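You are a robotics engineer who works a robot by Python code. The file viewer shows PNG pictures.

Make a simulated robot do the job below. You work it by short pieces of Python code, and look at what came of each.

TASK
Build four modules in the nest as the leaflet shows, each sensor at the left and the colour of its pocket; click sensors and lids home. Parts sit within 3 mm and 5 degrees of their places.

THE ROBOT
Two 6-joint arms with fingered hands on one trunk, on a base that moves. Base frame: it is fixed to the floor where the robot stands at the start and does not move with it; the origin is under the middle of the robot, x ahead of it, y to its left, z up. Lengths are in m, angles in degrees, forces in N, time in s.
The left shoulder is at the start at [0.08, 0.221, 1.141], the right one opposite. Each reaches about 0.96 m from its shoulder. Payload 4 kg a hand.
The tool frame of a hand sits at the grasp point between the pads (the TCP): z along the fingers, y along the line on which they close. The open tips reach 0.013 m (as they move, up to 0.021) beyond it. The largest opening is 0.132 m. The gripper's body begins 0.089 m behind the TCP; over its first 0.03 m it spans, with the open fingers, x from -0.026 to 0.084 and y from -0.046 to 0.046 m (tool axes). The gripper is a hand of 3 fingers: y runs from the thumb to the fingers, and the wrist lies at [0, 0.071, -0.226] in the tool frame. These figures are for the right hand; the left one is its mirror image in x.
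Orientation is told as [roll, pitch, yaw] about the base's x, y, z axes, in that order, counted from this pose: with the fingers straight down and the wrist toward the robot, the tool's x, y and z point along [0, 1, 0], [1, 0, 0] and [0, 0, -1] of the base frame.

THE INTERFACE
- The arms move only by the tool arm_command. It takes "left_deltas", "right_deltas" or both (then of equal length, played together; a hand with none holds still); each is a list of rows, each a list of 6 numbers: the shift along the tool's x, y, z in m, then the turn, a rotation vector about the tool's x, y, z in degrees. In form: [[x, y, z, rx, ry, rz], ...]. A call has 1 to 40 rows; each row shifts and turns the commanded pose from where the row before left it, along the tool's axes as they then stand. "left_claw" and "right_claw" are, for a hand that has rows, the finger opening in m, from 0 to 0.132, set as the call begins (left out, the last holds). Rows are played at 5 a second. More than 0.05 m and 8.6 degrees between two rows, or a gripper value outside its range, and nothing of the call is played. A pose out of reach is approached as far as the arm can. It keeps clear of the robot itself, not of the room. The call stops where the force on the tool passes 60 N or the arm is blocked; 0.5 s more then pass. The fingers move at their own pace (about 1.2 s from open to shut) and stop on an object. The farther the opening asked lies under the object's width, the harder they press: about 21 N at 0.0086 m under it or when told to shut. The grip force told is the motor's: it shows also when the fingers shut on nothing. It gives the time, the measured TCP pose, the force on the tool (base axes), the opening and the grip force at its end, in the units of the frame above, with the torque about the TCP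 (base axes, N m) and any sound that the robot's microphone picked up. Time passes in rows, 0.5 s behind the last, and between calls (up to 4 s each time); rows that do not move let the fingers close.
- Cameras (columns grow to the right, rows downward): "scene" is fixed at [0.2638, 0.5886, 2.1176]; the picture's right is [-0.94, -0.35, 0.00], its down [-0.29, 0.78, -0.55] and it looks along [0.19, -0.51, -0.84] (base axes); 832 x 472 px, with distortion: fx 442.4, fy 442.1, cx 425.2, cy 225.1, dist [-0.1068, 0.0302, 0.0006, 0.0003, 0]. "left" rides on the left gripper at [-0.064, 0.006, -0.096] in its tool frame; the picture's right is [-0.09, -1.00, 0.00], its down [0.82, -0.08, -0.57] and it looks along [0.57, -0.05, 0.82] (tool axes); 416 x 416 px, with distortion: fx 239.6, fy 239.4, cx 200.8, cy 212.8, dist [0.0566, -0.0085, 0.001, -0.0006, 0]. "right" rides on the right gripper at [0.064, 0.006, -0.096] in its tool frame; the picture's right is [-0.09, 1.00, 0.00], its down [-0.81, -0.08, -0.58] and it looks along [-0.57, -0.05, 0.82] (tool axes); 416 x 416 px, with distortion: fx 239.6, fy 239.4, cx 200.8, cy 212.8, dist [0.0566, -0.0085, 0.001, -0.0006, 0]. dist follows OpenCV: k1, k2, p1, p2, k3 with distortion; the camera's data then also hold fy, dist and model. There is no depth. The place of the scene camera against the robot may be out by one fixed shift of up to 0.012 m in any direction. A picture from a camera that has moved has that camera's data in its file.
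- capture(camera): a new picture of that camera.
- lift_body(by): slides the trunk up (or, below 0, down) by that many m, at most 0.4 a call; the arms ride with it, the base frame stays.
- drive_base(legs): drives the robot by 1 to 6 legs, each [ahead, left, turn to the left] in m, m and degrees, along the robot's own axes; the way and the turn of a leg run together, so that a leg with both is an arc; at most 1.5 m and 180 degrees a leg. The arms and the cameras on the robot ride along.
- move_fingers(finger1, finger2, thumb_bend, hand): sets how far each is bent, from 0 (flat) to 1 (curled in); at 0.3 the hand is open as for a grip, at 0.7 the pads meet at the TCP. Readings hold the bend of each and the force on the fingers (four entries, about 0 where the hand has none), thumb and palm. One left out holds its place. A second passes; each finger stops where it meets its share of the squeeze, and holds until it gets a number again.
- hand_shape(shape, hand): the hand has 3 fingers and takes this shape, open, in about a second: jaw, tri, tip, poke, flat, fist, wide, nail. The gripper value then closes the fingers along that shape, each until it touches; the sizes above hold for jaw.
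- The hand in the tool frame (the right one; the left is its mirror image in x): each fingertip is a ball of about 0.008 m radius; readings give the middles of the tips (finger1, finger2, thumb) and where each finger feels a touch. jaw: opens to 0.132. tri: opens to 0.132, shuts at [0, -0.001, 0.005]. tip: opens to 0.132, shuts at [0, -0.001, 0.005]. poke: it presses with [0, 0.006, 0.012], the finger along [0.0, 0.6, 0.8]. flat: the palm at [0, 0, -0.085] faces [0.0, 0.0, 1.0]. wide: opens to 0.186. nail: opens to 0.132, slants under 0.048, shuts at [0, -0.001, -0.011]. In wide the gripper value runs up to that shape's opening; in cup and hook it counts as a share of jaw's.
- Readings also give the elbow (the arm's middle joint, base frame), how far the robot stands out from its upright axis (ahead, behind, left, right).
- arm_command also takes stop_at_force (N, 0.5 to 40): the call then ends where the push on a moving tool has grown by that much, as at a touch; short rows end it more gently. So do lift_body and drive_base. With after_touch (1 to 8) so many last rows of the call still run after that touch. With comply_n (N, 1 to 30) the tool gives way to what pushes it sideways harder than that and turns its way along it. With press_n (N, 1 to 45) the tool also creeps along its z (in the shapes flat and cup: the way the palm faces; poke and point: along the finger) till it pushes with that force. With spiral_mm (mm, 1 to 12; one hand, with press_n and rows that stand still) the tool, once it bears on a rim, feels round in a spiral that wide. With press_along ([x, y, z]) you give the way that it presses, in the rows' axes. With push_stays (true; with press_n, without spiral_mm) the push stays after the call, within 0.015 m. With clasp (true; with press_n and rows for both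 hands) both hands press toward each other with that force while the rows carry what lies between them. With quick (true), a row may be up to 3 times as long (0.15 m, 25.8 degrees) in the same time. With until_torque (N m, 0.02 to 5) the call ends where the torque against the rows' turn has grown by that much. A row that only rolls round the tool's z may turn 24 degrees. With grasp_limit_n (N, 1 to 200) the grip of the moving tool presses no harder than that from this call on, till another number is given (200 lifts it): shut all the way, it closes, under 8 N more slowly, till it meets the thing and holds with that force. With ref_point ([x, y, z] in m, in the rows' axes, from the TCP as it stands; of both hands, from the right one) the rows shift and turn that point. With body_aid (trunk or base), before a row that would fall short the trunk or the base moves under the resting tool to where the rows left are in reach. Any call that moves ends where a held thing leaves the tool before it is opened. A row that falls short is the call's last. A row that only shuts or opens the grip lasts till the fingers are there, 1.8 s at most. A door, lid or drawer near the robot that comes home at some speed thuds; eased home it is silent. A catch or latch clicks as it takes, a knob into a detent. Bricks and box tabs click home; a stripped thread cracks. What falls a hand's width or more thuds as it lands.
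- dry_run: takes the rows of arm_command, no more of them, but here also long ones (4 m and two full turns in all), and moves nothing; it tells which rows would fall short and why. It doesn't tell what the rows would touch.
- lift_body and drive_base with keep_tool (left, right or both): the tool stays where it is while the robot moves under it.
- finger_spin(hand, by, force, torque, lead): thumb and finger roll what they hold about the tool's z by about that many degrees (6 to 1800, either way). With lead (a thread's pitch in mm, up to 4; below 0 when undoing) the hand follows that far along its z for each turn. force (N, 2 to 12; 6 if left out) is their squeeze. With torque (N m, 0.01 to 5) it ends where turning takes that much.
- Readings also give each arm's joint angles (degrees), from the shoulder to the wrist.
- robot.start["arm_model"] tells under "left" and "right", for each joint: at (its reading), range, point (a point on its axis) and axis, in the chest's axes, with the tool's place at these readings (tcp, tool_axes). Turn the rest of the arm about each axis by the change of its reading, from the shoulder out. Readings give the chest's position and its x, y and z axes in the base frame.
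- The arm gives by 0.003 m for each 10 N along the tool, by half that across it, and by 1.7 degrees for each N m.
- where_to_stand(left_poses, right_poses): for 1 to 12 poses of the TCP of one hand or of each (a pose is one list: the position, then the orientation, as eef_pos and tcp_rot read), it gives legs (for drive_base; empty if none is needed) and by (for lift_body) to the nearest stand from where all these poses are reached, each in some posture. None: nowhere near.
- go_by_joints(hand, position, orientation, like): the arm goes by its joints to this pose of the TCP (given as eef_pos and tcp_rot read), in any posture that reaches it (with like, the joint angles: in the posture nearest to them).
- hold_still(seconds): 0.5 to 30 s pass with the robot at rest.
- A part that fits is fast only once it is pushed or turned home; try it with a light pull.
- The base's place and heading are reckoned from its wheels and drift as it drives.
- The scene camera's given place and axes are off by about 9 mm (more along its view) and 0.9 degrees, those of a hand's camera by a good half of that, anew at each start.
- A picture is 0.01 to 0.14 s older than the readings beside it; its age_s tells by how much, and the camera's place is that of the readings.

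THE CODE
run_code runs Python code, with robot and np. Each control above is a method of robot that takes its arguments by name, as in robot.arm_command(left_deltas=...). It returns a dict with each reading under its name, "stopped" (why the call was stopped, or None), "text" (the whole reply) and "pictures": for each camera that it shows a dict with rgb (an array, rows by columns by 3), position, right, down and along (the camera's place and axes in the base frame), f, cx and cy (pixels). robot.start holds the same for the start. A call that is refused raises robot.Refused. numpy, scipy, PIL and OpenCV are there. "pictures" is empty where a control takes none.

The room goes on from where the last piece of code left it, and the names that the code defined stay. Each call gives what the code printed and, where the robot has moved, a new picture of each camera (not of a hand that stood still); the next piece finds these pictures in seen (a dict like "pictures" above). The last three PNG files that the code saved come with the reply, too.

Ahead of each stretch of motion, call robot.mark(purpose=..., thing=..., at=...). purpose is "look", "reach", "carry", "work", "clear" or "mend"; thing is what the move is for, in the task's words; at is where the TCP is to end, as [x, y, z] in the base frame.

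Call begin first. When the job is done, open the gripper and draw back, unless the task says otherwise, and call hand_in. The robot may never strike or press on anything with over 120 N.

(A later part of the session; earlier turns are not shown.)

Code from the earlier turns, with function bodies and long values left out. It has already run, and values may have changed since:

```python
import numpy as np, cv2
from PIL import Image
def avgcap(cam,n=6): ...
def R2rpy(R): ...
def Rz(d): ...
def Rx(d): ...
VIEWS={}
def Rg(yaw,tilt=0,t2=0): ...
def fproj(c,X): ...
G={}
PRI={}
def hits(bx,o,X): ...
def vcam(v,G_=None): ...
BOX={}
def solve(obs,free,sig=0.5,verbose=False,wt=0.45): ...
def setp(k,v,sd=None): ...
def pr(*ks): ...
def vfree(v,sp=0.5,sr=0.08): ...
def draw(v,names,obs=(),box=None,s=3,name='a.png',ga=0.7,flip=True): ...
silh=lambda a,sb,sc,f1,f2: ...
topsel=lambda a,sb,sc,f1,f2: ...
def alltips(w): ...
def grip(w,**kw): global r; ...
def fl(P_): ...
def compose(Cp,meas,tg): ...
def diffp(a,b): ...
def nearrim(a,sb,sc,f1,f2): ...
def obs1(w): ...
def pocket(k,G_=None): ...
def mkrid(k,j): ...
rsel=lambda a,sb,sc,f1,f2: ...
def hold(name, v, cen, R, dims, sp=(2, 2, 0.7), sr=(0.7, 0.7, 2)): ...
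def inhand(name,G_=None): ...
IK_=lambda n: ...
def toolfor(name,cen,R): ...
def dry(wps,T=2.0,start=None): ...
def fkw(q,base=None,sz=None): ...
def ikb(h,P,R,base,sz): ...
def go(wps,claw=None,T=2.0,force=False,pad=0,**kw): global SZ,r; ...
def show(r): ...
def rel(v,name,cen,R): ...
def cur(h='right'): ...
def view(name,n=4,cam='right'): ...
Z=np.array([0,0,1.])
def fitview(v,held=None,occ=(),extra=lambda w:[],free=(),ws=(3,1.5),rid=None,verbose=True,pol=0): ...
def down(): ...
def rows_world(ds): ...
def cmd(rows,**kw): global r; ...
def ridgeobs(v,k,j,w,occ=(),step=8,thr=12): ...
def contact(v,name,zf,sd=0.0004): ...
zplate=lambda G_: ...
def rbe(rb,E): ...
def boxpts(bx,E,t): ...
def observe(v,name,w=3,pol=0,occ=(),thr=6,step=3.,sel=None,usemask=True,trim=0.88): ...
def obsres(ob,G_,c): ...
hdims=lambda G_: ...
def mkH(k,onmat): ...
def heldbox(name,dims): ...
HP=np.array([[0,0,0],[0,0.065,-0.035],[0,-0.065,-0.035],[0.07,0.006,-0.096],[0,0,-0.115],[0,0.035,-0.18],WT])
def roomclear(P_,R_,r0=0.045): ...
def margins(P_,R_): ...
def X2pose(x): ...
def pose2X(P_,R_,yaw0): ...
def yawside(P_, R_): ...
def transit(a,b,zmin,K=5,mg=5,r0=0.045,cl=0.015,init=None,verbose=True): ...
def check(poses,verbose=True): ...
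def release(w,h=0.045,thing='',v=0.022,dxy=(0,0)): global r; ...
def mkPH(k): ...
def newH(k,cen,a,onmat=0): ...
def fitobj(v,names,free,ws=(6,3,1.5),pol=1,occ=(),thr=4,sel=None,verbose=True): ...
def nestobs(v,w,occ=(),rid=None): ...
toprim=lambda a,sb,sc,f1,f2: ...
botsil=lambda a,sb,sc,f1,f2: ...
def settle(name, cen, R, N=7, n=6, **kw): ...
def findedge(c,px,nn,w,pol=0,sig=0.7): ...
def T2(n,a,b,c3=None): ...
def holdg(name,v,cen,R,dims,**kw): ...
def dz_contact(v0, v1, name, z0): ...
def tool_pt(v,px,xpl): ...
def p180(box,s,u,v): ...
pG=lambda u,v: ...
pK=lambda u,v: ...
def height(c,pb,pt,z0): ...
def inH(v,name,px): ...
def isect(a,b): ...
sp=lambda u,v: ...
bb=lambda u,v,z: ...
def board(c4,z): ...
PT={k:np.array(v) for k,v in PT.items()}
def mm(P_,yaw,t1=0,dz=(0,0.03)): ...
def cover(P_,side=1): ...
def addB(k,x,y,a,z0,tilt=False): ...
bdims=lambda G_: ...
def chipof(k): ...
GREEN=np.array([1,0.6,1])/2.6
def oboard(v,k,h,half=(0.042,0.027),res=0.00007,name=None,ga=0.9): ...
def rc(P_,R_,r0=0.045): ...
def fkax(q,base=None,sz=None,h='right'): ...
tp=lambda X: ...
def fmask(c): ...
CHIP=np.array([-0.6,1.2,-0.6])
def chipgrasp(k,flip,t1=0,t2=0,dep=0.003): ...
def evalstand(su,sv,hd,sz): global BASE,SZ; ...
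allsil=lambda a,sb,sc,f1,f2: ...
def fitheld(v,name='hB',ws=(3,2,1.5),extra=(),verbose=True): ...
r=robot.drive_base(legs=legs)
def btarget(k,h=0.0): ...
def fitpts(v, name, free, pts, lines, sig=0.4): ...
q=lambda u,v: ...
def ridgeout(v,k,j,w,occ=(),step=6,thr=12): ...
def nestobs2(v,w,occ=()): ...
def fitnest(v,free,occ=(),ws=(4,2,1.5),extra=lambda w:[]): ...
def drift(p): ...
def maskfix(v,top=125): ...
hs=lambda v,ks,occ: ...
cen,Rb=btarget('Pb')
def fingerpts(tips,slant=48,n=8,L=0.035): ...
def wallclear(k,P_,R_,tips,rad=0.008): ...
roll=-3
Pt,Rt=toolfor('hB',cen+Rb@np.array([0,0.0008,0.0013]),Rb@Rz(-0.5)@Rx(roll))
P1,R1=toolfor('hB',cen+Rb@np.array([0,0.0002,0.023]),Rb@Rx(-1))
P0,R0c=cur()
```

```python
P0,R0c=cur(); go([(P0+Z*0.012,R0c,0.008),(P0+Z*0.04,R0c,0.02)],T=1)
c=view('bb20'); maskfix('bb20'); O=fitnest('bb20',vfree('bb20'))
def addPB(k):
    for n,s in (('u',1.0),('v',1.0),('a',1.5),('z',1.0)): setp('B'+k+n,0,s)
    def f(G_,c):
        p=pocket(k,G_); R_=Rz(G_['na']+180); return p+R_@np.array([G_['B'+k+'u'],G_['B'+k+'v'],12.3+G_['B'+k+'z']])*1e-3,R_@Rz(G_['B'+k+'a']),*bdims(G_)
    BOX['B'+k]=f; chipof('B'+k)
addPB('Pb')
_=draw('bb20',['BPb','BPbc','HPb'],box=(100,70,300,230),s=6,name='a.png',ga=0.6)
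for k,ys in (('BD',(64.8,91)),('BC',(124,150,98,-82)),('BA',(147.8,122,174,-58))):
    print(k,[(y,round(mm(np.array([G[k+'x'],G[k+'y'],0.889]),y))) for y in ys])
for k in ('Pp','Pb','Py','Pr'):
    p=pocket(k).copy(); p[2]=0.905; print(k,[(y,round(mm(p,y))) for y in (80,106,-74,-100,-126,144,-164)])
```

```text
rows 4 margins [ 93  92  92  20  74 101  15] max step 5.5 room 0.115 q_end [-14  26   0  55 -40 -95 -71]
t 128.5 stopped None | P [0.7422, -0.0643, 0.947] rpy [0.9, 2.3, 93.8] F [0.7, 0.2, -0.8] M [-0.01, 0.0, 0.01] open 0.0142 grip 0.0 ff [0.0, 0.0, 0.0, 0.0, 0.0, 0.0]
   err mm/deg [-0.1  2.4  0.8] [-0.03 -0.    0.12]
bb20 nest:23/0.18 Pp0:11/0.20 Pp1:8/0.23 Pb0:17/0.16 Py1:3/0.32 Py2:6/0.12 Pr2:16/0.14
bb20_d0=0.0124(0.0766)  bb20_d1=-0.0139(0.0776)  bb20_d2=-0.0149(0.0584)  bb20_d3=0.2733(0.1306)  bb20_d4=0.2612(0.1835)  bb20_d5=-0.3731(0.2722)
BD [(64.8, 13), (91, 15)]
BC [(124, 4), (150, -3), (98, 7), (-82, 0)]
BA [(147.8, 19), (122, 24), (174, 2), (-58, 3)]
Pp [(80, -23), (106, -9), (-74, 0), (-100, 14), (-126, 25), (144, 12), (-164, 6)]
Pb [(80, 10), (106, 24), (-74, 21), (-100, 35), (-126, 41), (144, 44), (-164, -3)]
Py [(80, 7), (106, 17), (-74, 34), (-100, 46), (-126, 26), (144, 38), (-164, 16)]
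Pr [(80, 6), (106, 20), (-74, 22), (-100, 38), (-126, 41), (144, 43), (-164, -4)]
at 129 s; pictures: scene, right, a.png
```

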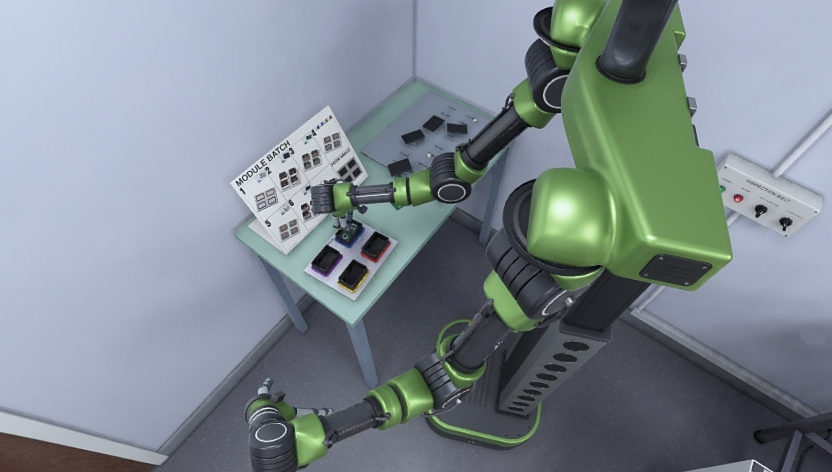

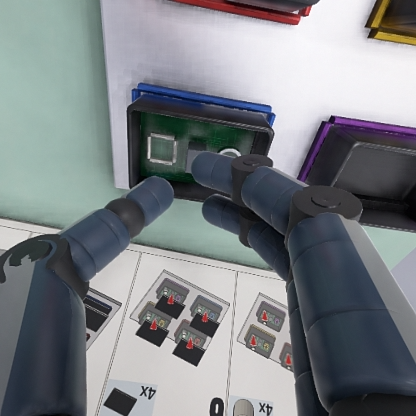

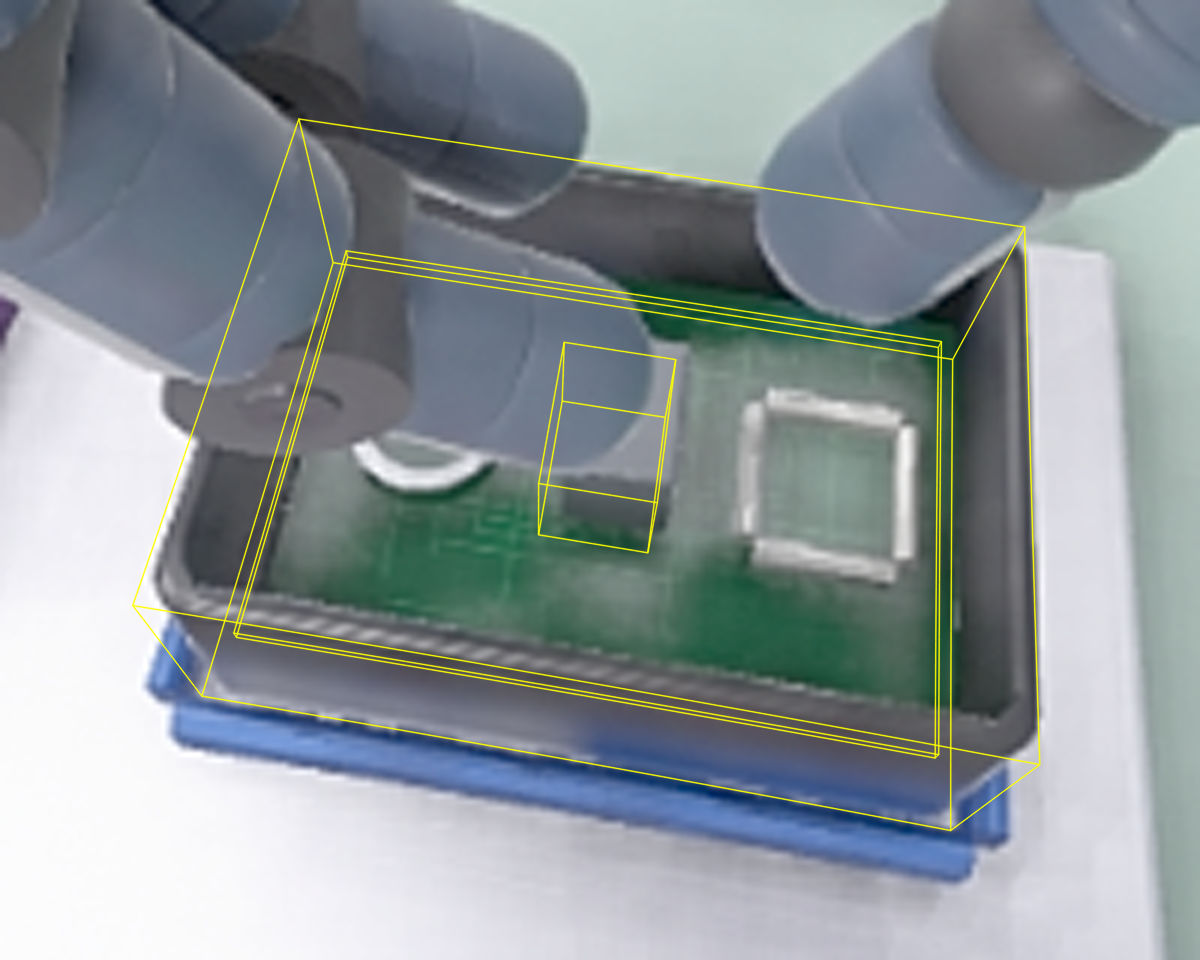

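```python
setp('sx',0.0218,0.001); setp('si',0.0070,0.001); setp('sw',0.0024,0.0006); setp('sh',0.0035,0.001); setp('sl',0.0072,0.001)
setp('ox',-0.0235,0.001); setp('oi',0.0068,0.0006); setp('oo',0.009,0.0006); setp('oh',0.005,0.0015)
def socks(k):
    for j in range(4):
        def f(G_,c,j=j):
            b=BOX[k](G_,c); Rj=b[1]@Rz(90*j); return b[0]+b[1]@np.array([G_['sx'],0,G_['bT']/2+G_['sh']/2])+Rj[:,1]*(G_['si']+G_['sw']/2),Rj,(G_['sl'],G_['sw']/2,G_['sh']/2),0.0001
        BOX['%ss%d'%(k,j)]=f
WHITE=-np.array([0.5,0.1,0.4])
def sqobs(v,k,w,occ=(),thr=8): return [observe(v,'%ss%d'%(k,j),w,WHITE,[k+'c']+list(occ),thr=thr,step=2,sel=lambda a,sb,sc,f1,f2:(f1!=f2) and a==0,trim=.75) for j in range(4)]
def circobs(v,name,fn,w,pol,sign,occ=(),n=40,thr=8,keep=None):
    # fn(G,c)->(centre,R,radius); sign +1: normal outward
    c=vcam(v); t=np.linspace(0,2*np.pi,n,endpoint=False)
    def pts(G_,c,t): cen,R,rad=fn(G_,c); return cen+rad*np.c_[np.cos(t),np.sin(t),0*t]@R.T
    X=pts(G,c,t); px=fproj(c,X); tg=fproj(c,pts(G,c,t+.01))-px; tg/=np.linalg.norm(tg,axis=1,keepdims=True); nn=np.stack([-tg[:,1],tg[:,0]],1)
    nn*=sign*np.sign(((px-fproj(c,fn(G,c)[0]))*nn).sum(1))[:,None]
    ok=(px>3).all(1)&(px<412).all(1); ok&=fmask(VIEWS[v])[np.clip(px[:,1].astype(int),0,415),np.clip(px[:,0].astype(int),0,415)]==0
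    if keep is not None: ok&=keep(X,c)
    for o in occ: ok&=~hits(BOX[o](G,c),c['position'],X)
    if not ok.any(): return None
    me,stg=findedge(VIEWS[v],px[ok],nn[ok],w,pol); kk=stg>thr
    if not kk.any(): return None
    t,nn,me=t[ok][kk],nn[ok][kk],me[kk]
    return dict(v=v,name=name,me=me,fn=lambda G_,c:((fproj(c,pts(G_,c,t))-me)*nn).sum(1))
def ringobs(v,k,w,occ=()):
    def mk(key):
        def fn(G_,c): b=BOX[k](G_,c); return b[0]+b[1]@np.array([G_['ox'],0,G_['bT']/2+G_['oh']]),b[1],G_[key]
        return fn
    return [circobs(v,'ro',mk('oo'),w,WHITE,1,[k+'c']+list(occ)),circobs(v,'ri',mk('oi'),w,WHITE,-1,[k+'c']+list(occ))]
addB('BB0',0.9087,-0.4992,-103.66,0.8612); socks('BB0'); socks('BPb')
vs=['bb9','bb10','Q1']
for w in (2,1.5,1.2):
    O=[]
    for v in vs: O+=[observe(v,'BB0',w,GREEN,sel=silh,trim=.85,thr=4)]+sqobs(v,'BB0',w)+ringobs(v,'BB0',w)
    fr=['BB0x','BB0y','BB0a','sx','si','sw','sh','ox','oi','oo','oh']+vfree('bb9')[3:]+vfree('Q1')[3:]
    solve(O,fr,verbose=w<1.3)
pr(*fr)
nm=['BB0s%d'%j for j in range(4)]
a=draw('bb10',nm,O,box=(110,115,260,185),s=9,name=None,ga=0.8); b=draw('bb9',nm,O,box=(120,120,270,190),s=9,name=None,ga=0.8)
Image.fromarray(np.vstack([a,b])).save('a.png')
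```

```text
Q1 BB0:90/0.12 BB0s0:21/0.13 BB0s1:21/0.12 BB0s2:2/0.28 BB0s3:2/0.16 ro:40/0.07 ri:40/0.07
bb10 BB0:90/0.10 BB0s0:15/0.10 BB0s1:20/0.11 BB0s2:21/0.27 BB0s3:21/0.33 ro:20/0.13 ri:19/0.23
bb9 BB0:90/0.12 BB0s0:21/0.13 BB0s1:21/0.12 BB0s2:2/0.29 BB0s3:2/0.16 ro:40/0.06 ri:40/0.07
BB0x=0.9086(0.0001)  BB0y=-0.4993(0.0001)  BB0a=-103.6560(0.1111)  sx=0.0222(0.0001)  si=0.0075(0.0001)  sw=0.0024(0.0001)  sh=0.0030(0.0005)  ox=-0.0231(0.0001)  oi=0.0069(0.0001)  oo=0.0089(0.0001)  oh=0.0051(0.0004)  bb9_d3=0.4595(0.1019)  bb9_d4=0.0037(0.1161)  bb9_d5=0.2864(0.3313)  Q1_d3=0.4692(0.1019)  Q1_d4=0.0048(0.1161)  Q1_d5=0.2885(0.3314)
at 129 s; pictures: a.png
```

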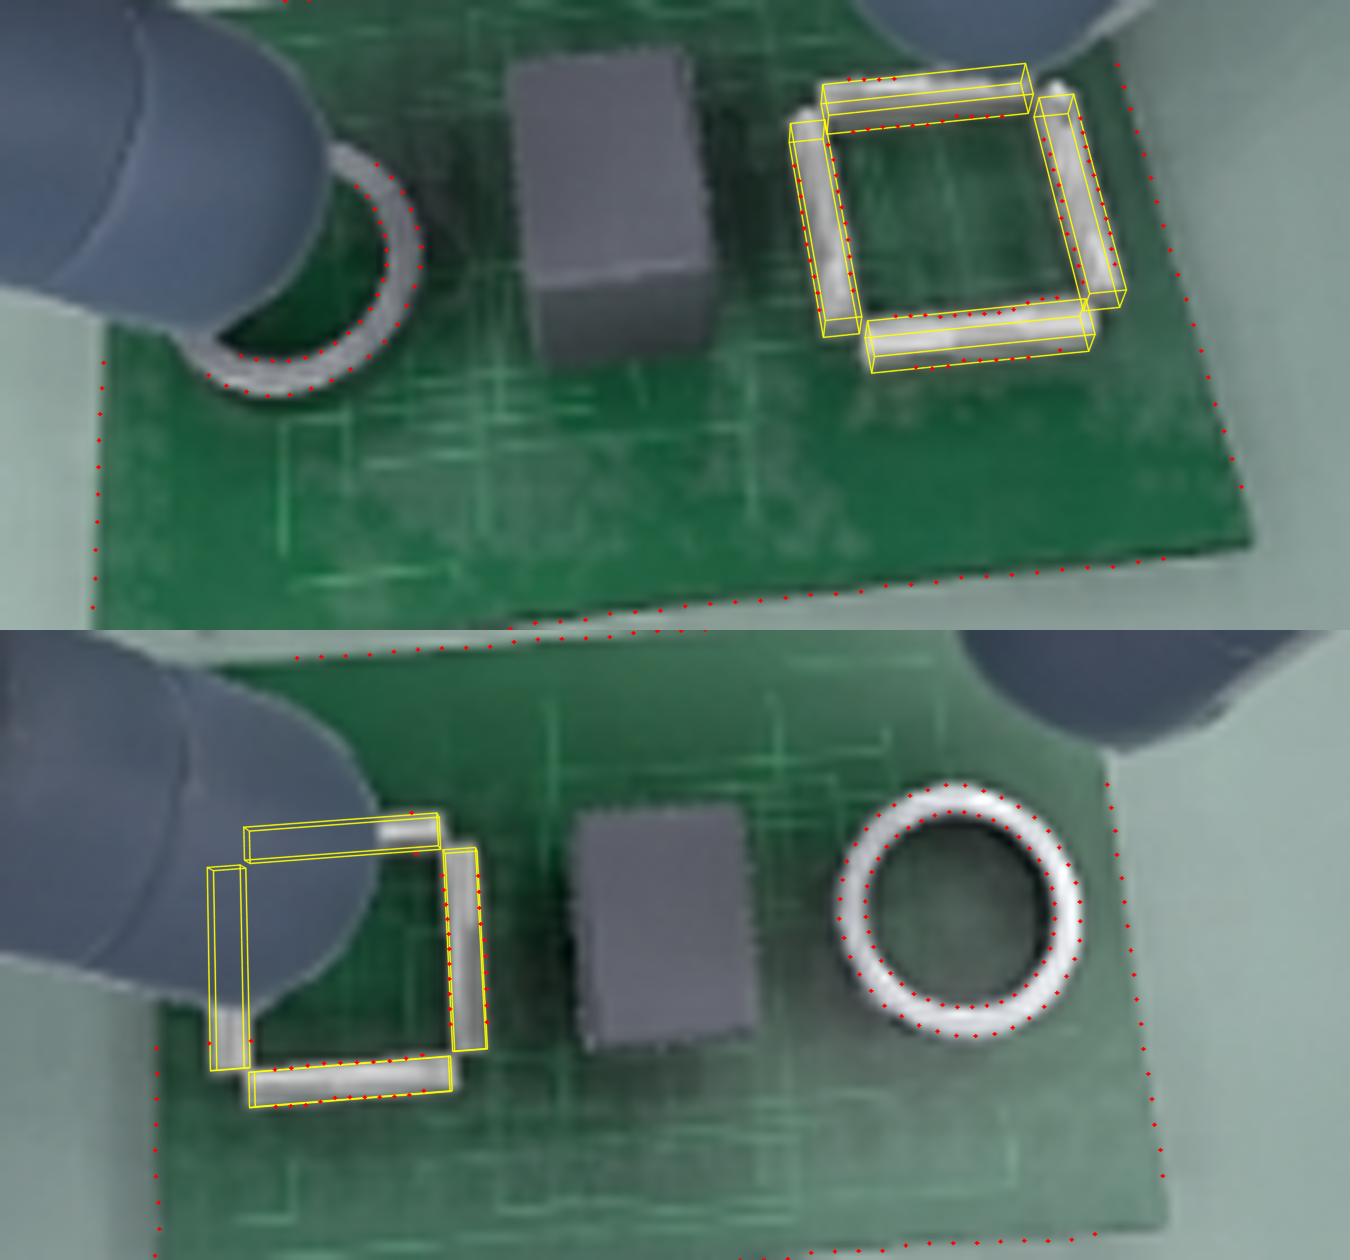

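```python
G['sl']=0.0075
def fitPB(v,k,ws=(5,3,1.5),occ=(),free=None,hfree=True,verbose=True):
    B='B'+k
    for w in ws:
        O=sqobs(v,B,w,occ)+ringobs(v,B,w,occ)+[observe(v,B+'c',min(w,2),0,occ,sel=lambda a,sb,sc,f1,f2:topsel(a,sb,sc,f1,f2),thr=3,step=2,trim=.7)]
        fr=free or [B+n for n in 'uva']
        solve(O,fr,verbose=verbose and w==ws[-1])
    pr(*fr); return O
for n in 'uv': PRI['BPb'+n]=(0,2)
G['BPbu']=2; G['BPbv']=2
O=fitPB('bb20','Pb',free=['BPbu','BPbv','BPba','BPbz'])
for w in (2,1.5):
    O2=[observe('bb20','HPb',w,1,sel=allsil,trim=.8)]; solve(O2,['HPbu','HPbv','HPba'],verbose=True)
pr('HPbu','HPbv','HPba'); print(PRI['HPbu'])
b=BOX['BPb'](G,None); h=BOX['HPb'](G,None); print('board-housing',np.round((b[0]-h[0])@b[1]*1e3,2))
_=draw('bb20',['BPb','BPbc','HPb']+['BPbs%d'%j for j in range(4)],O+O2,box=(100,70,300,230),s=6,name='a.png',ga=0.6)
```

```text
bb20 BPbs0:20/1.02 BPbs1:20/0.36 BPbs2:22/0.95 BPbs3:20/0.93 ro:14/0.25 ri:11/0.28 BPbc:15/0.72
BPbu=1.3468(0.1436)  BPbv=2.4825(0.2974)  BPba=0.4790(0.3561)  BPbz=-0.2716(0.7305)
bb20 HPb:91/0.21
bb20 HPb:92/0.21
HPbu=-1.0144(0.1138)  HPbv=-0.3392(0.1104)  HPba=-0.1748(0.2800)
(0.0, 0.6)
board-housing [ 1.02  1.46 -4.83]
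at 129 s; pictures: a.png
```

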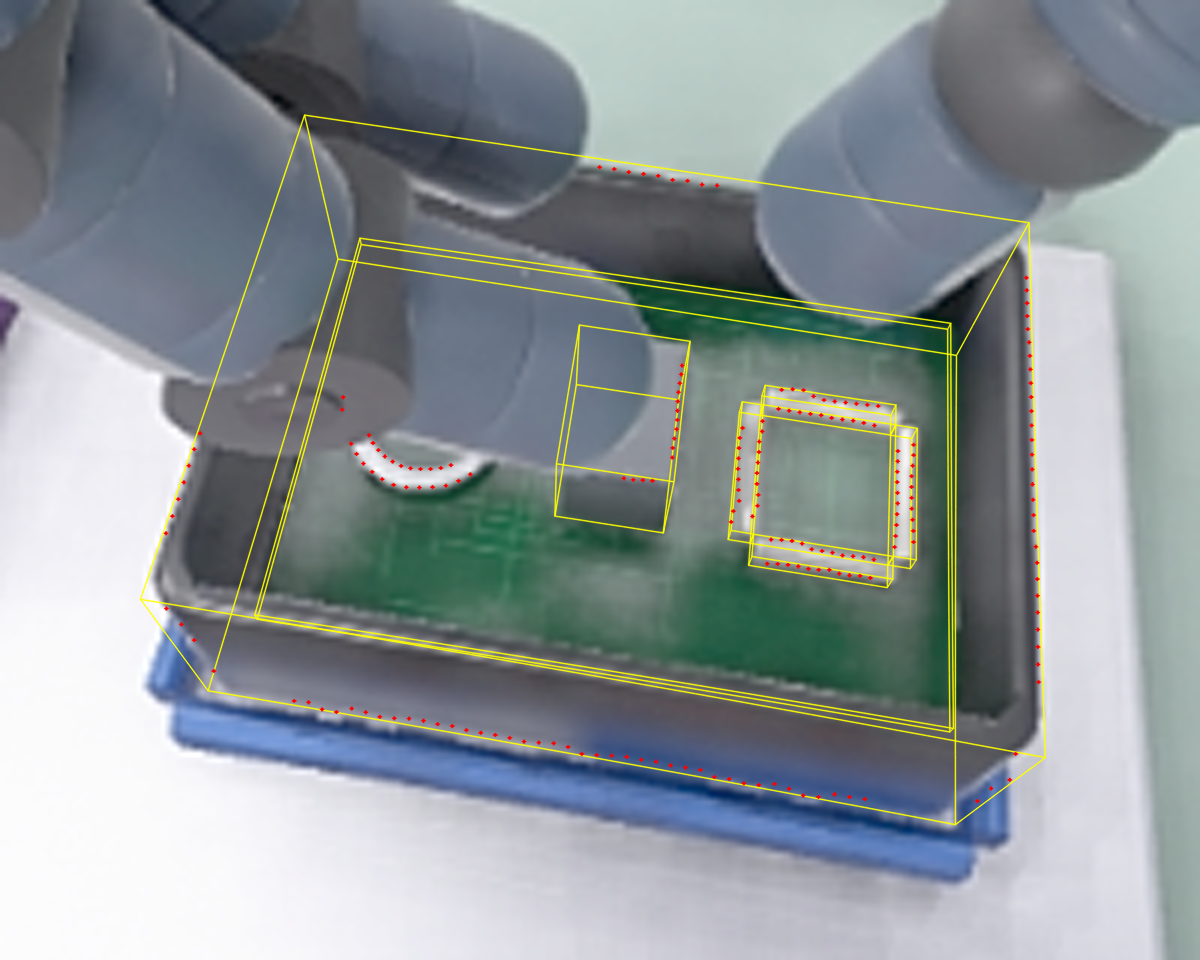

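```python
robot.mark(purpose='reach',thing='board (second, by its chip)',at=fl(PT['BD']))
r=robot.move_fingers(finger1=1.0,finger2=0.62,thumb_bend=0.625,hand='right'); show(r); print(r['right_fingertips'],r['right_bend'],r.get('right_touch'))
c=view('bb21'); _=draw('bb21',[],name='a.png',ga=0.7)
```

```text
t 129.8 stopped None | P [0.7427, -0.0648, 0.9468] rpy [0.9, 2.3, 93.8] F [-0.1, -0.1, 0.5] M [-0.03, -0.02, -0.01] open 0.0038 grip 0.1 ff [0.0, 0.0, 0.0, 0.0, 0.1, 0.0]
[[0.012, -0.0145, -0.0092], [-0.0125, 0.0206, 0.0047], [0.0003, -0.0218, 0.0037]] [0.82, 0.62, 0.61] None
at 130 s; pictures: scene, right, a.png
```

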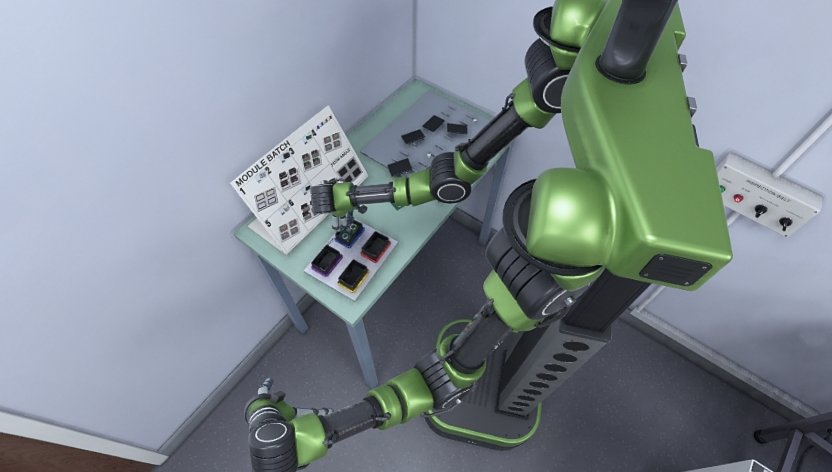

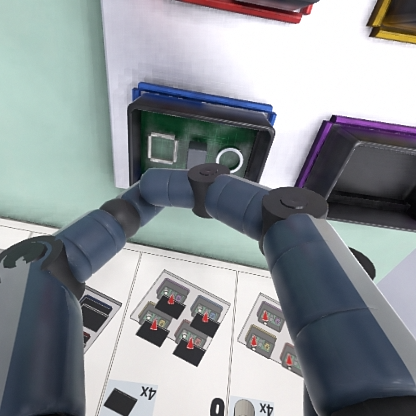

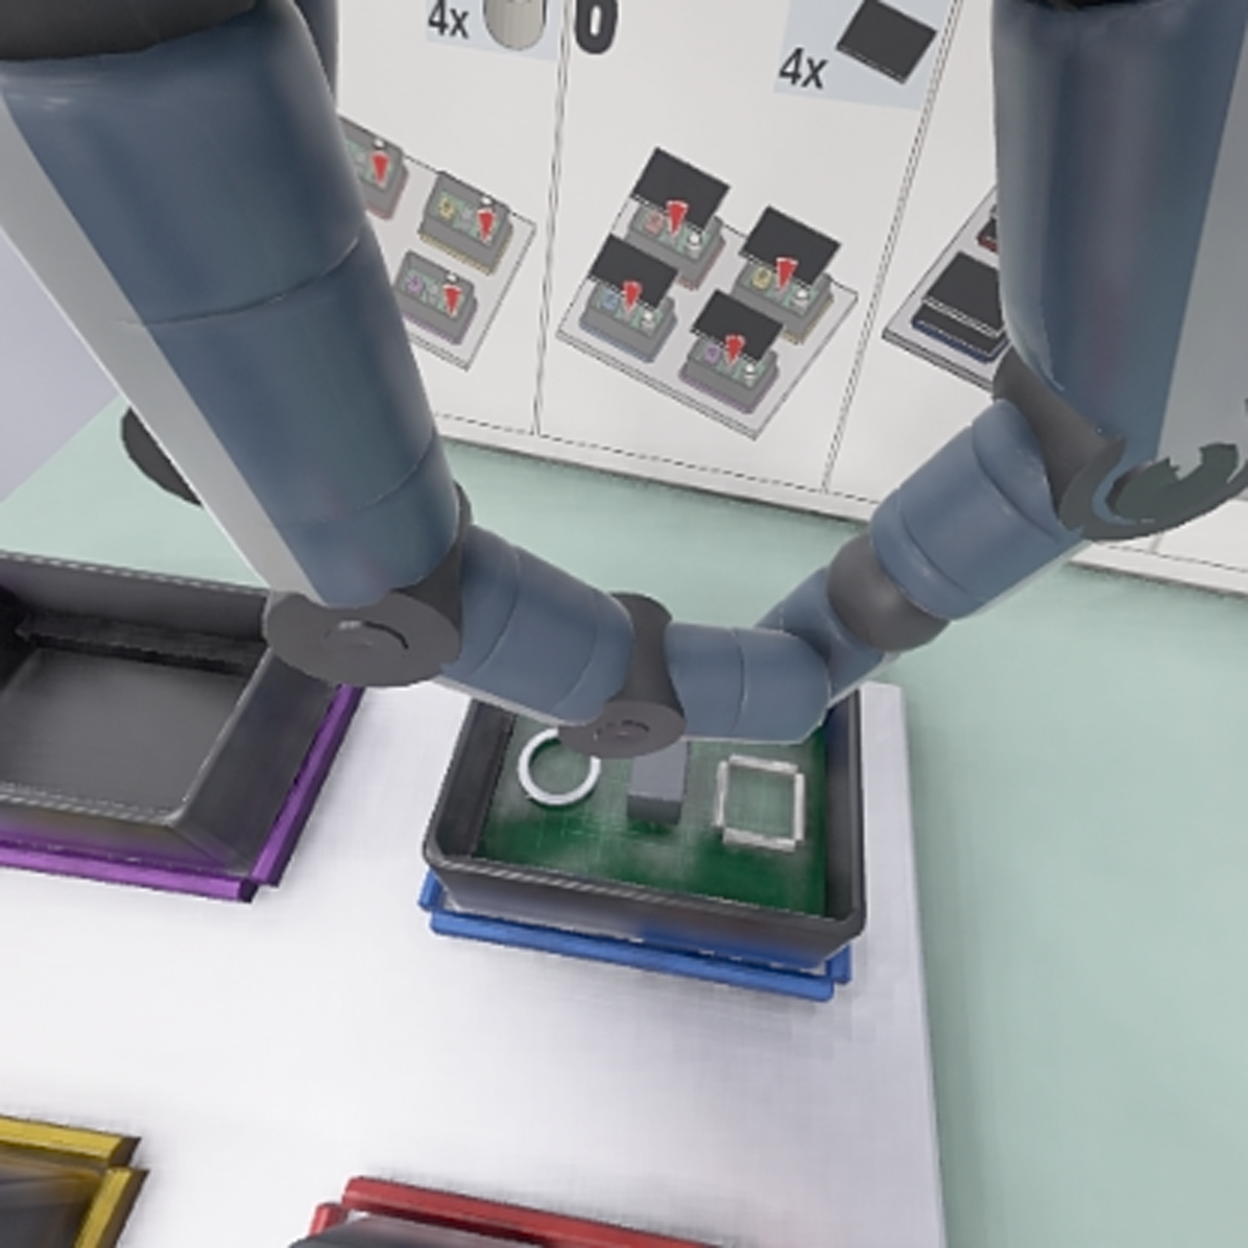

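```python
c2=avgcap('right',1); print(np.abs(c2['rgb'].astype(int)-VIEWS['bb21']['rgb'].astype(int)).mean())
d=robot.dry_run(right_deltas=[[0.]*6]); print(d['text']); print(r['text'][-900:])
maskfix('bb21'); O=fitnest('bb21',vfree('bb21')); O=fitPB('bb21','Pb',free=['BPbu','BPbv','BPba','BPbz'])
_=draw('bb21',['BPb','BPbc','HPb']+['BPbs%d'%j for j in range(4)],O,box=(120,90,280,200),s=8,name='a.png',ga=0.6)
```

```text
6.575085521449704
every row is in reach
right fingertips at the last pose, as now bent (base frame): [[0.73, -0.082, 0.956], [0.752, -0.046, 0.94], [0.743, -0.09, 0.943]]
nt angles: [41.6, 14.2, 0.0, 100.2, 49.5, -100.5, 150.0]
left_elbow: [0.2761, 0.357, 1.2293]
right_eef_pos: [0.7427, -0.0648, 0.9468]
right_tcp_rot: [0.9, 2.3, 93.8]
right_force: [-0.1, -0.1, 0.5]
right_mean force: [-0.14, -0.12, -0.26]
right_moment: [-0.03, -0.02, -0.01]
right_opening: 0.0038
right_finger_force: 0.1
right_shape: fingers
right_bend: [0.82, 0.62, 0.61]
right_finger forces: [0.0, 0.0, 0.0, 0.0, 0.1, 0.0]
right_fingertips: [[0.012, -0.0145, -0.0092], [-0.0125, 0.0206, 0.0047], [0.0003, -0.0218, 0.0037]]
right_joint angles: [-14.0, 24.7, 0.0, 56.9, -39.7, -95.9, -71.5]
right_elbow: [0.4305, -0.1103, 1.2602]
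trunk travel left (down, up): [-0.836, 0.004]
robot x, y, heading: [0.1412, 0.0296, 7.5]
stands out: [0.641, 0.29, 0.592, 0.306]
chest position: [0.1474, 0.0308, 1.5834]
chest axes: [[0.9915, 0.13, -0.0025], [-0.13, 0.9915, -0.0009], [0.0024, 0.0013, 1.0]]
stops so far: 1
bb21 nest:24/0.31 Pp0:11/0.09 Pp1:10/0.43 Pb0:17/0.11 Py1:3/0.49 Py2:5/0.20 Pr2:15/0.12
bb21_d0=-0.0091(0.0767)  bb21_d1=0.0121(0.0776)  bb21_d2=-0.0012(0.0594)  bb21_d3=-0.6023(0.1311)  bb21_d4=-0.1089(0.1906)  bb21_d5=-0.5994(0.2830)
bb21 BPbs0:19/0.50 BPbs1:20/0.37 BPbs2:22/0.99 BPbs3:20/0.89 ro:33/0.06 ri:33/0.11 BPbc:27/0.93
BPbu=1.5335(0.1057)  BPbv=2.6216(0.2377)  BPba=0.4604(0.2935)  BPbz=-0.5629(0.5501)
at 130 s; pictures: scene, a.png
```

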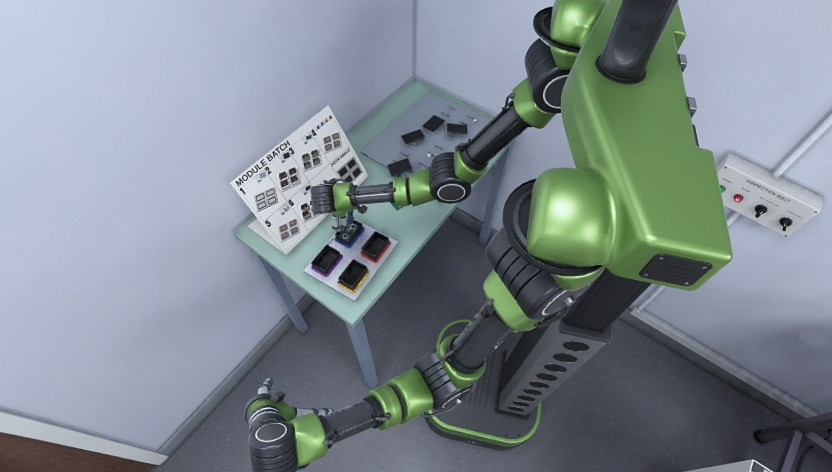

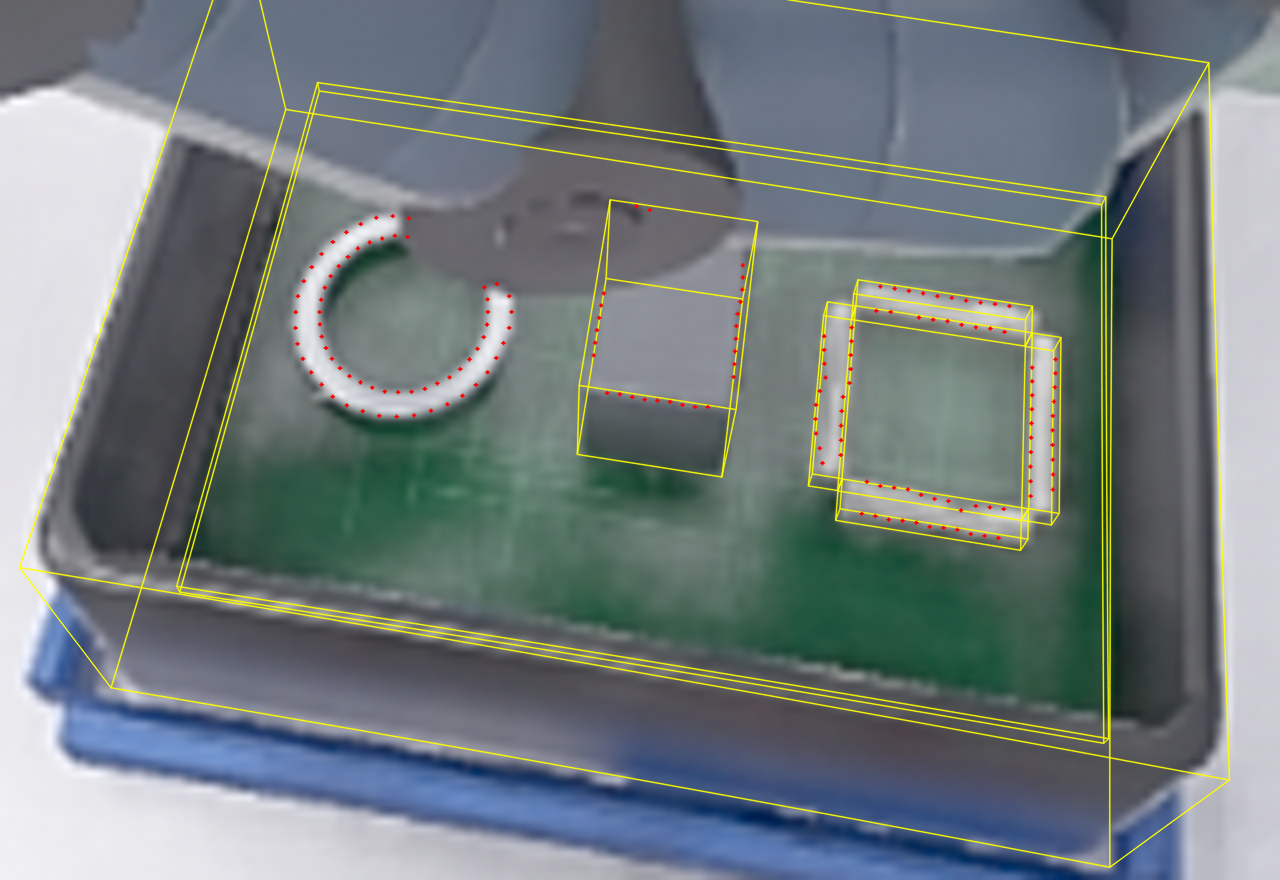

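```python
print(np.round(HP,3).tolist())
# hand model: thumb and one finger near shut, the other finger open
HP=np.array([[0,0,0],[0,0.047,-0.04],[0,-0.047,-0.04],[0.066,0.006,-0.1],[0,0,-0.115],[0,0.035,-0.18],[0,0.07,-0.226],[0.012,0.074,0.005]]); HRAD=np.array([0.045,0.022,0.014,0.02,0.05,0.05,0.054,0.01])
def pinch(k,f,flip,dep=0.002,t1=0,t2=0,w=0.012):
    # two-tip pinch on the chip with finger f (1 or 2); flip -> thumb toward the square socket
    cb=BOX[k+'c'](G,None); Rb=cb[1]; s=1 if f==1 else -1; D=w+0.016-0.002; ang=np.degrees(np.arcsin(0.012/D))
    R_=Rb@Rg((180 if flip else 0)-s*ang,t1,t2); mid=np.array([s*0.006,-0.0006,0.0043])
    return cb[0]+Rb[:,2]*(cb[2][2]-dep)-R_@mid,R_
PD,RD=pinch('BD',2,True); print(PD,R2rpy(RD),np.round(margins(PD,RD)[0]),roomclear(PD,RD,0.03))
hov=PD+Z*0.032
wps=transit(cur(),(hov,RD),0.945,K=4,r0=0.03); d,qs=dry(wps); print(np.round(qs[::2]).astype(int))
```

```text
[[0.0, 0.0, 0.0], [0.0, 0.047, -0.04], [0.0, -0.047, -0.04], [0.066, 0.006, -0.1], [0.0, 0.0, -0.115], [0.0, 0.035, -0.18], [0.0, 0.07, -0.226]]
[ 0.38312094 -0.72931248  0.88855041] [ 0.          0.         92.28642625] [25. 89. 98. 81. 19. 15. 21.] 0.013880974717167661
[[743, -66, 947, 94, -1, 2], [671, -198, 945, 93, -1, 2], [599, -331, 945, 93, -1, 1], [527, -464, 945, 93, 0, 1], [455, -597, 945, 93, 0, 0], [383, -729, 921, 92, 0, 0]]
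rows 20 margins [25 17 51 19 26 12 33] max step 7.8 room 0.014 q_end [  82   21    0   59  -13  -41 -160]
every row is in reach
right fingertips at the last pose, as now bent (base frame): [[0.369, -0.745, 0.925], [0.391, -0.708, 0.911], [0.381, -0.753, 0.912]]
[[ -13   24    0   58  -40  -96  -72]
 [  -7   14    0   72  -41  -95  -80]
 [   2    5    0   83  -42  -91  -88]
 [  12   -1    0   91  -41  -85  -96]
 [  25   -5    0   95  -39  -77 -106]
 [  39   -6    0   96  -36  -68 -118]
 [  53   -3    0   93  -30  -61 -131]
 [  65    2    0   87  -23  -55 -143]
 [  75   10    0   76  -17  -49 -153]
 [  81   19    0   62  -13  -42 -159]]
at 130 s; pictures: scene
```

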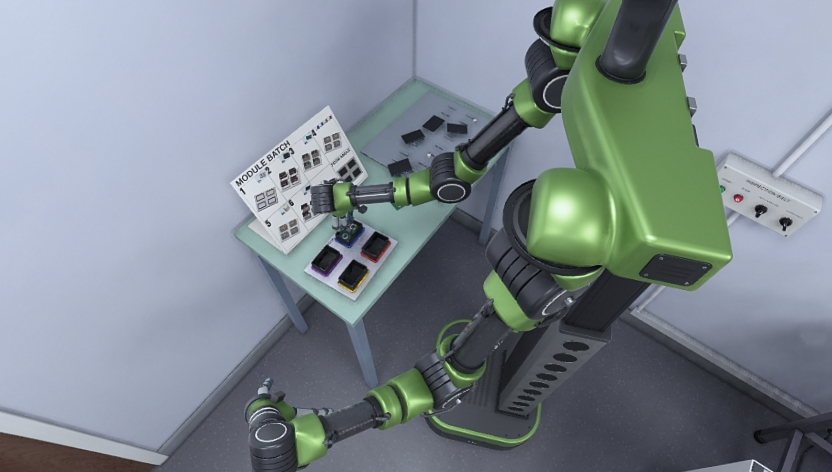

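```python
VW=-0.667; UW=1.068
robot.mark(purpose='reach',thing='board (second, by its chip)',at=fl(PD))
go(wps,pad=0)
r=robot.move_fingers(finger1=0.3,hand='right'); show(r); print(r['right_fingertips'],r['right_bend'])
c=view('bd1'); _=draw('bd1',['BD','BDc'],name='a.png',ga=0.7)
```

```text
rows 20 margins [25 17 51 19 26 12 33] max step 7.8 room 0.011 q_end [  82   21    0   59  -13  -41 -160]
t 135.1 stopped None | P [0.3789, -0.7313, 0.9158] rpy [0.2, -0.4, 91.8] F [-1.0, -0.6, 0.7] M [0.0, -0.02, -0.01] open 0.0337 grip 0.0 ff [0.0, 0.1, 0.1, 0.0, 0.1, 0.0]
   err mm/deg [-4.2 -2.  -4.8] [ 0.39  0.21 -0.49]
t 136.4 stopped None | P [0.3789, -0.7314, 0.9159] rpy [0.2, -0.4, 91.8] F [0.7, -0.2, 0.0] M [0.0, -0.04, 0.0] open 0.0198 grip 0.0 ff [0.0, 0.0, 0.0, 0.0, 0.0, 0.0]
[[0.0126, -0.0122, -0.0264], [-0.0125, 0.0206, 0.0047], [0.0003, -0.0218, 0.0037]] [0.88, 0.62, 0.61]
at 136 s; pictures: scene, right, a.png
```

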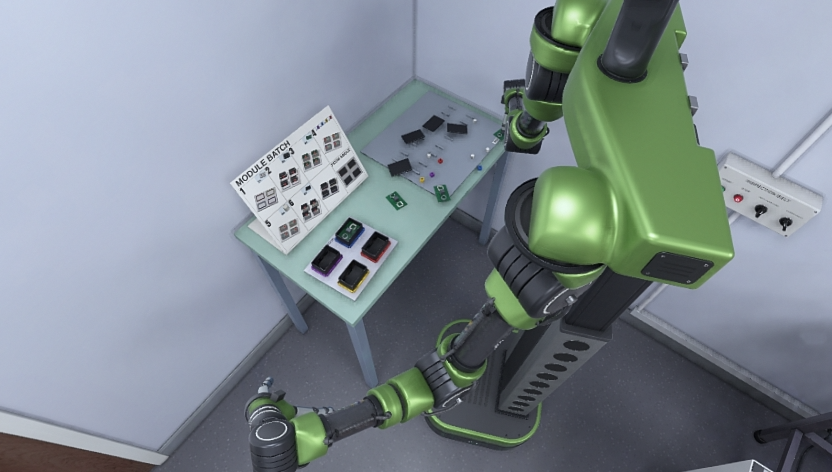

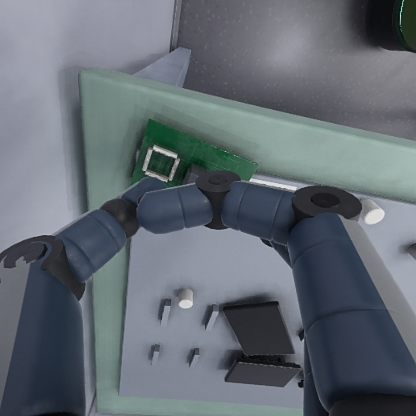

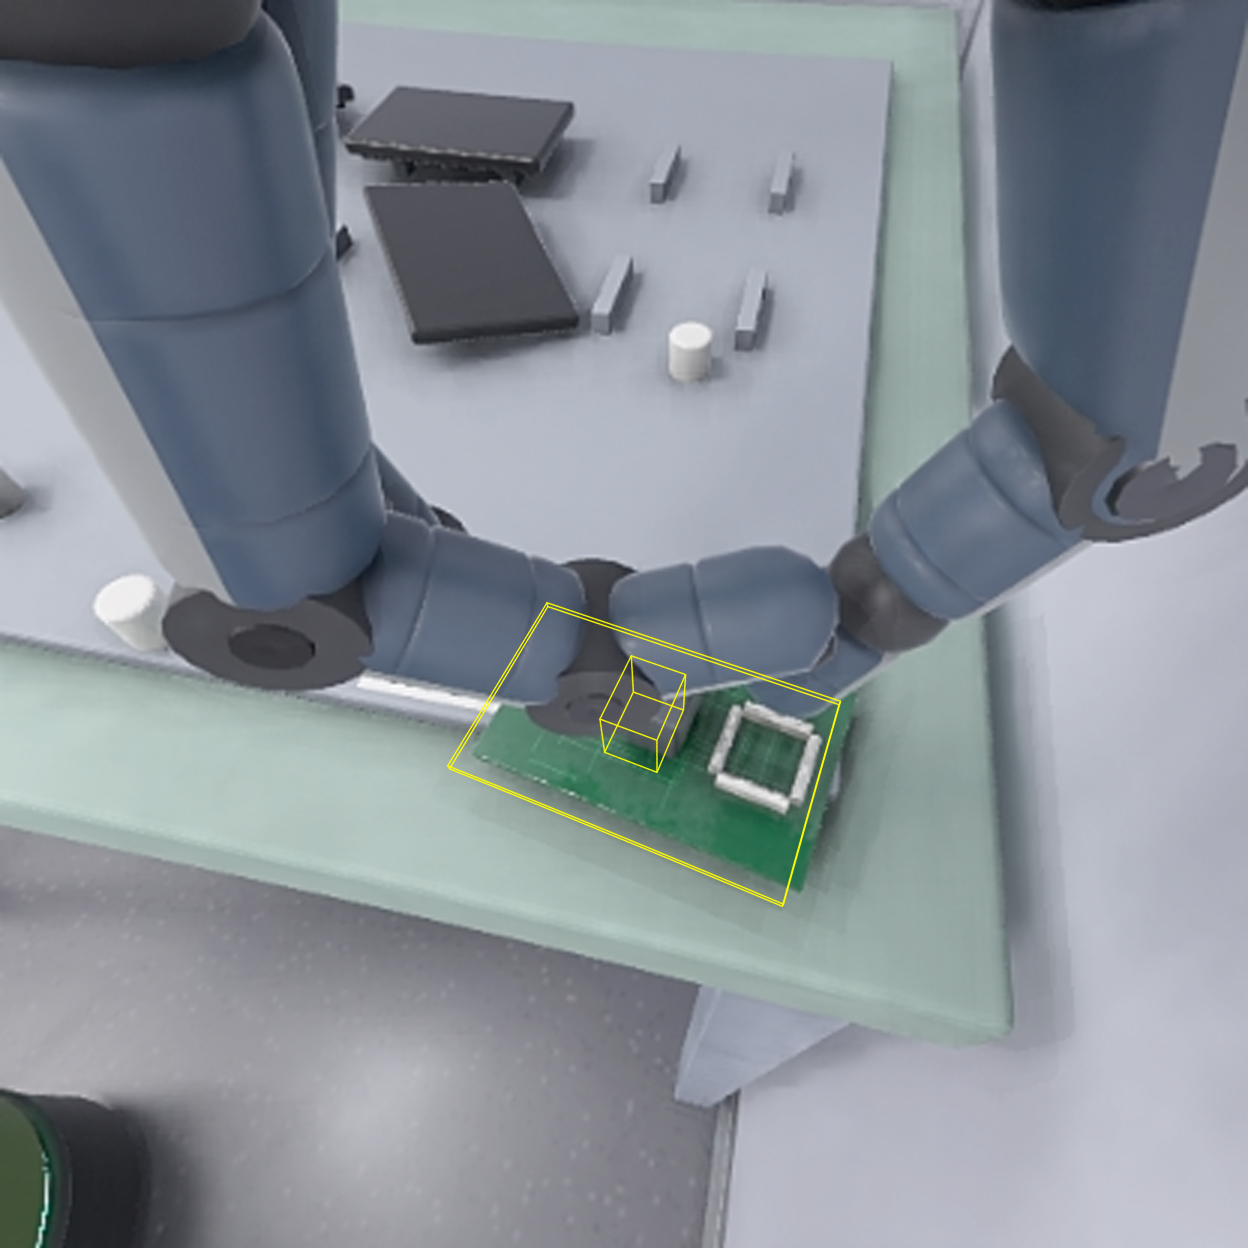

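```python
socks('BD'); socks('BC'); socks('BA')
setp('BDx',G['BDx']+0.006,0.01); setp('BDy',G['BDy']-0.004,0.01); setp('BDz',0.8692,0.001); setp('BDr',0,3); setp('BDp',0,3)
def fitboard(v,k,ws=(6,3,1.5),tilt=True,occ=(),vs=None):
    fr=[k+n for n in ('xyazrp' if tilt else 'xya')]
    for w in ws:
        O=[]
        for v_ in (vs or [v]):
            O+=[observe(v_,k,w,GREEN,list(occ)+[k+'c'],sel=silh,trim=.9,thr=4)]+sqobs(v_,k,min(w,3))+ringobs(v_,k,min(w,3))
            if w<2: O+=[observe(v_,k+'c',w,CHIP,sel=allsil,trim=.7,thr=2,step=2)]
        solve(O,fr,verbose=w==ws[-1])
    pr(*fr); return O
O=fitboard('bd1','BD'); _=draw('bd1',['BD','BDc'],O,box=(100,90,290,230),s=7,name='a.png',ga=0.7)
```

```text
bd1 BD:57/0.54 BDs0:11/0.15 BDs1:20/0.10 BDs2:24/0.16 BDs3:21/0.10 ro:1/1.09 BDc:19/0.63
BDx=0.3917(0.0003)  BDy=-0.7349(0.0001)  BDa=-116.6316(0.5380)  BDz=0.8687(0.0006)  BDr=-0.4910(1.5674)  BDp=1.4639(1.4668)
at 136 s; pictures: a.png
```

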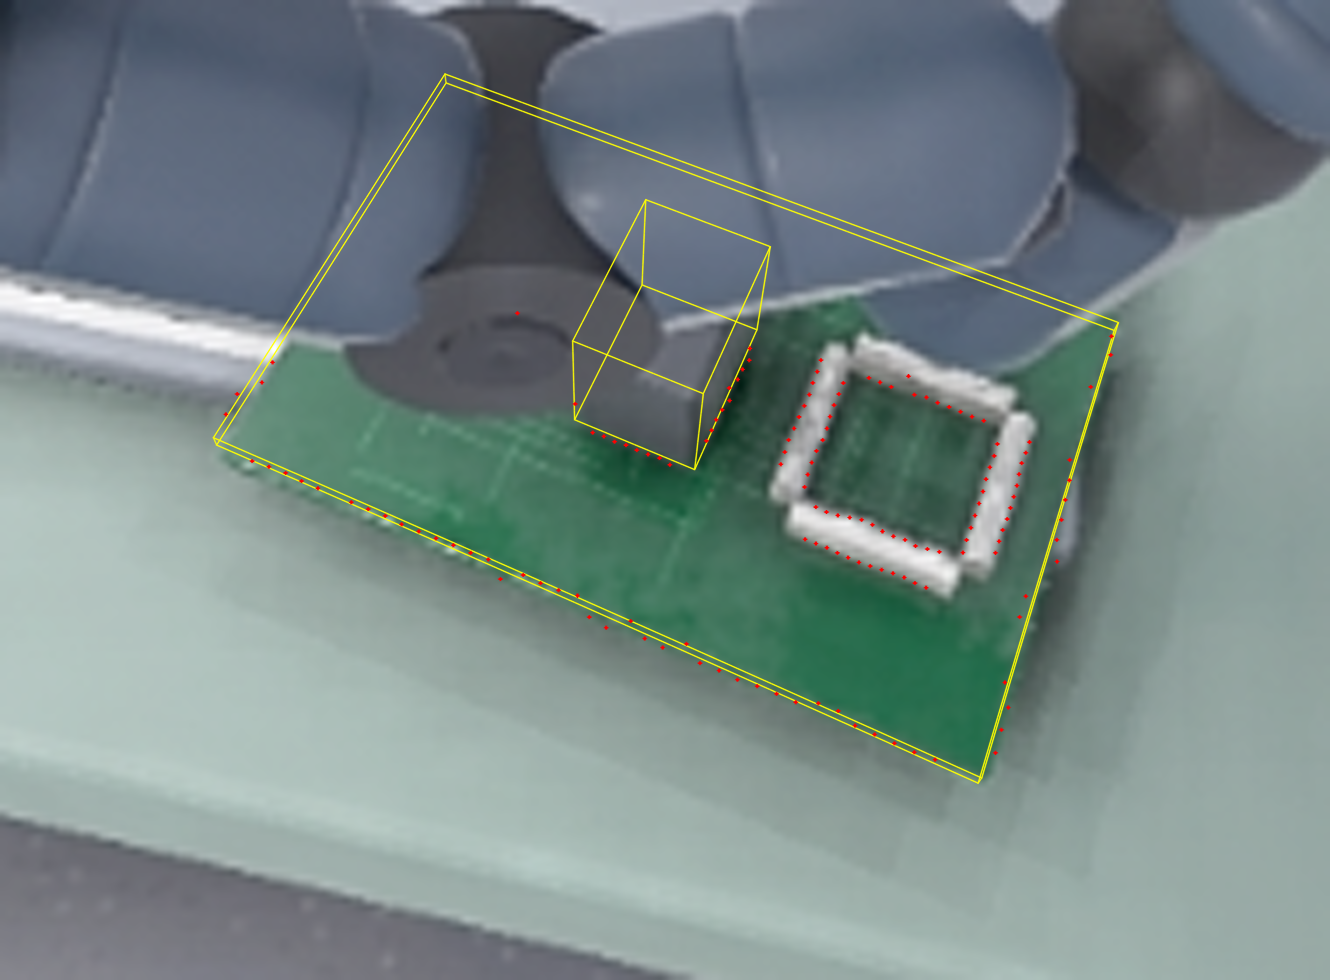

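```python
G['BDz']=0.8692;G['BDr']=G['BDp']=0
PD,RD=pinch('BD',2,True)
go([(PD+Z*0.016,RD,0.006)],T=1,pad=1,grasp_limit_n=200); print(r['right_fingertips'],r['right_bend'])
c=view('bd2'); _=draw('bd2',['BD','BDc'],name='a.png',ga=0.7)
```

```text
rows 4 margins [25 88 91 75 22 13 26] max step 1.5 room 0.007 q_end [  82   23    0   53  -16  -37 -156]
t 138.0 stopped None | P [0.3874, -0.7312, 0.9056] rpy [0.1, 0.1, 91.4] F [-0.2, -0.1, -0.2] M [-0.01, 0.02, 0.0] open 0.0439 grip 0.0 ff [0.1, 0.1, 0.0, 0.1, 0.0, 0.0]
   err mm/deg [1.3 2.4 1. ] [-0.1   0.1   0.55]
[[0.0121, 0.0344, 0.0002], [-0.0125, 0.0206, 0.0047], [0.0003, -0.0218, 0.0037]] [0.55, 0.62, 0.61]
at 138 s; pictures: scene, right, a.png
```

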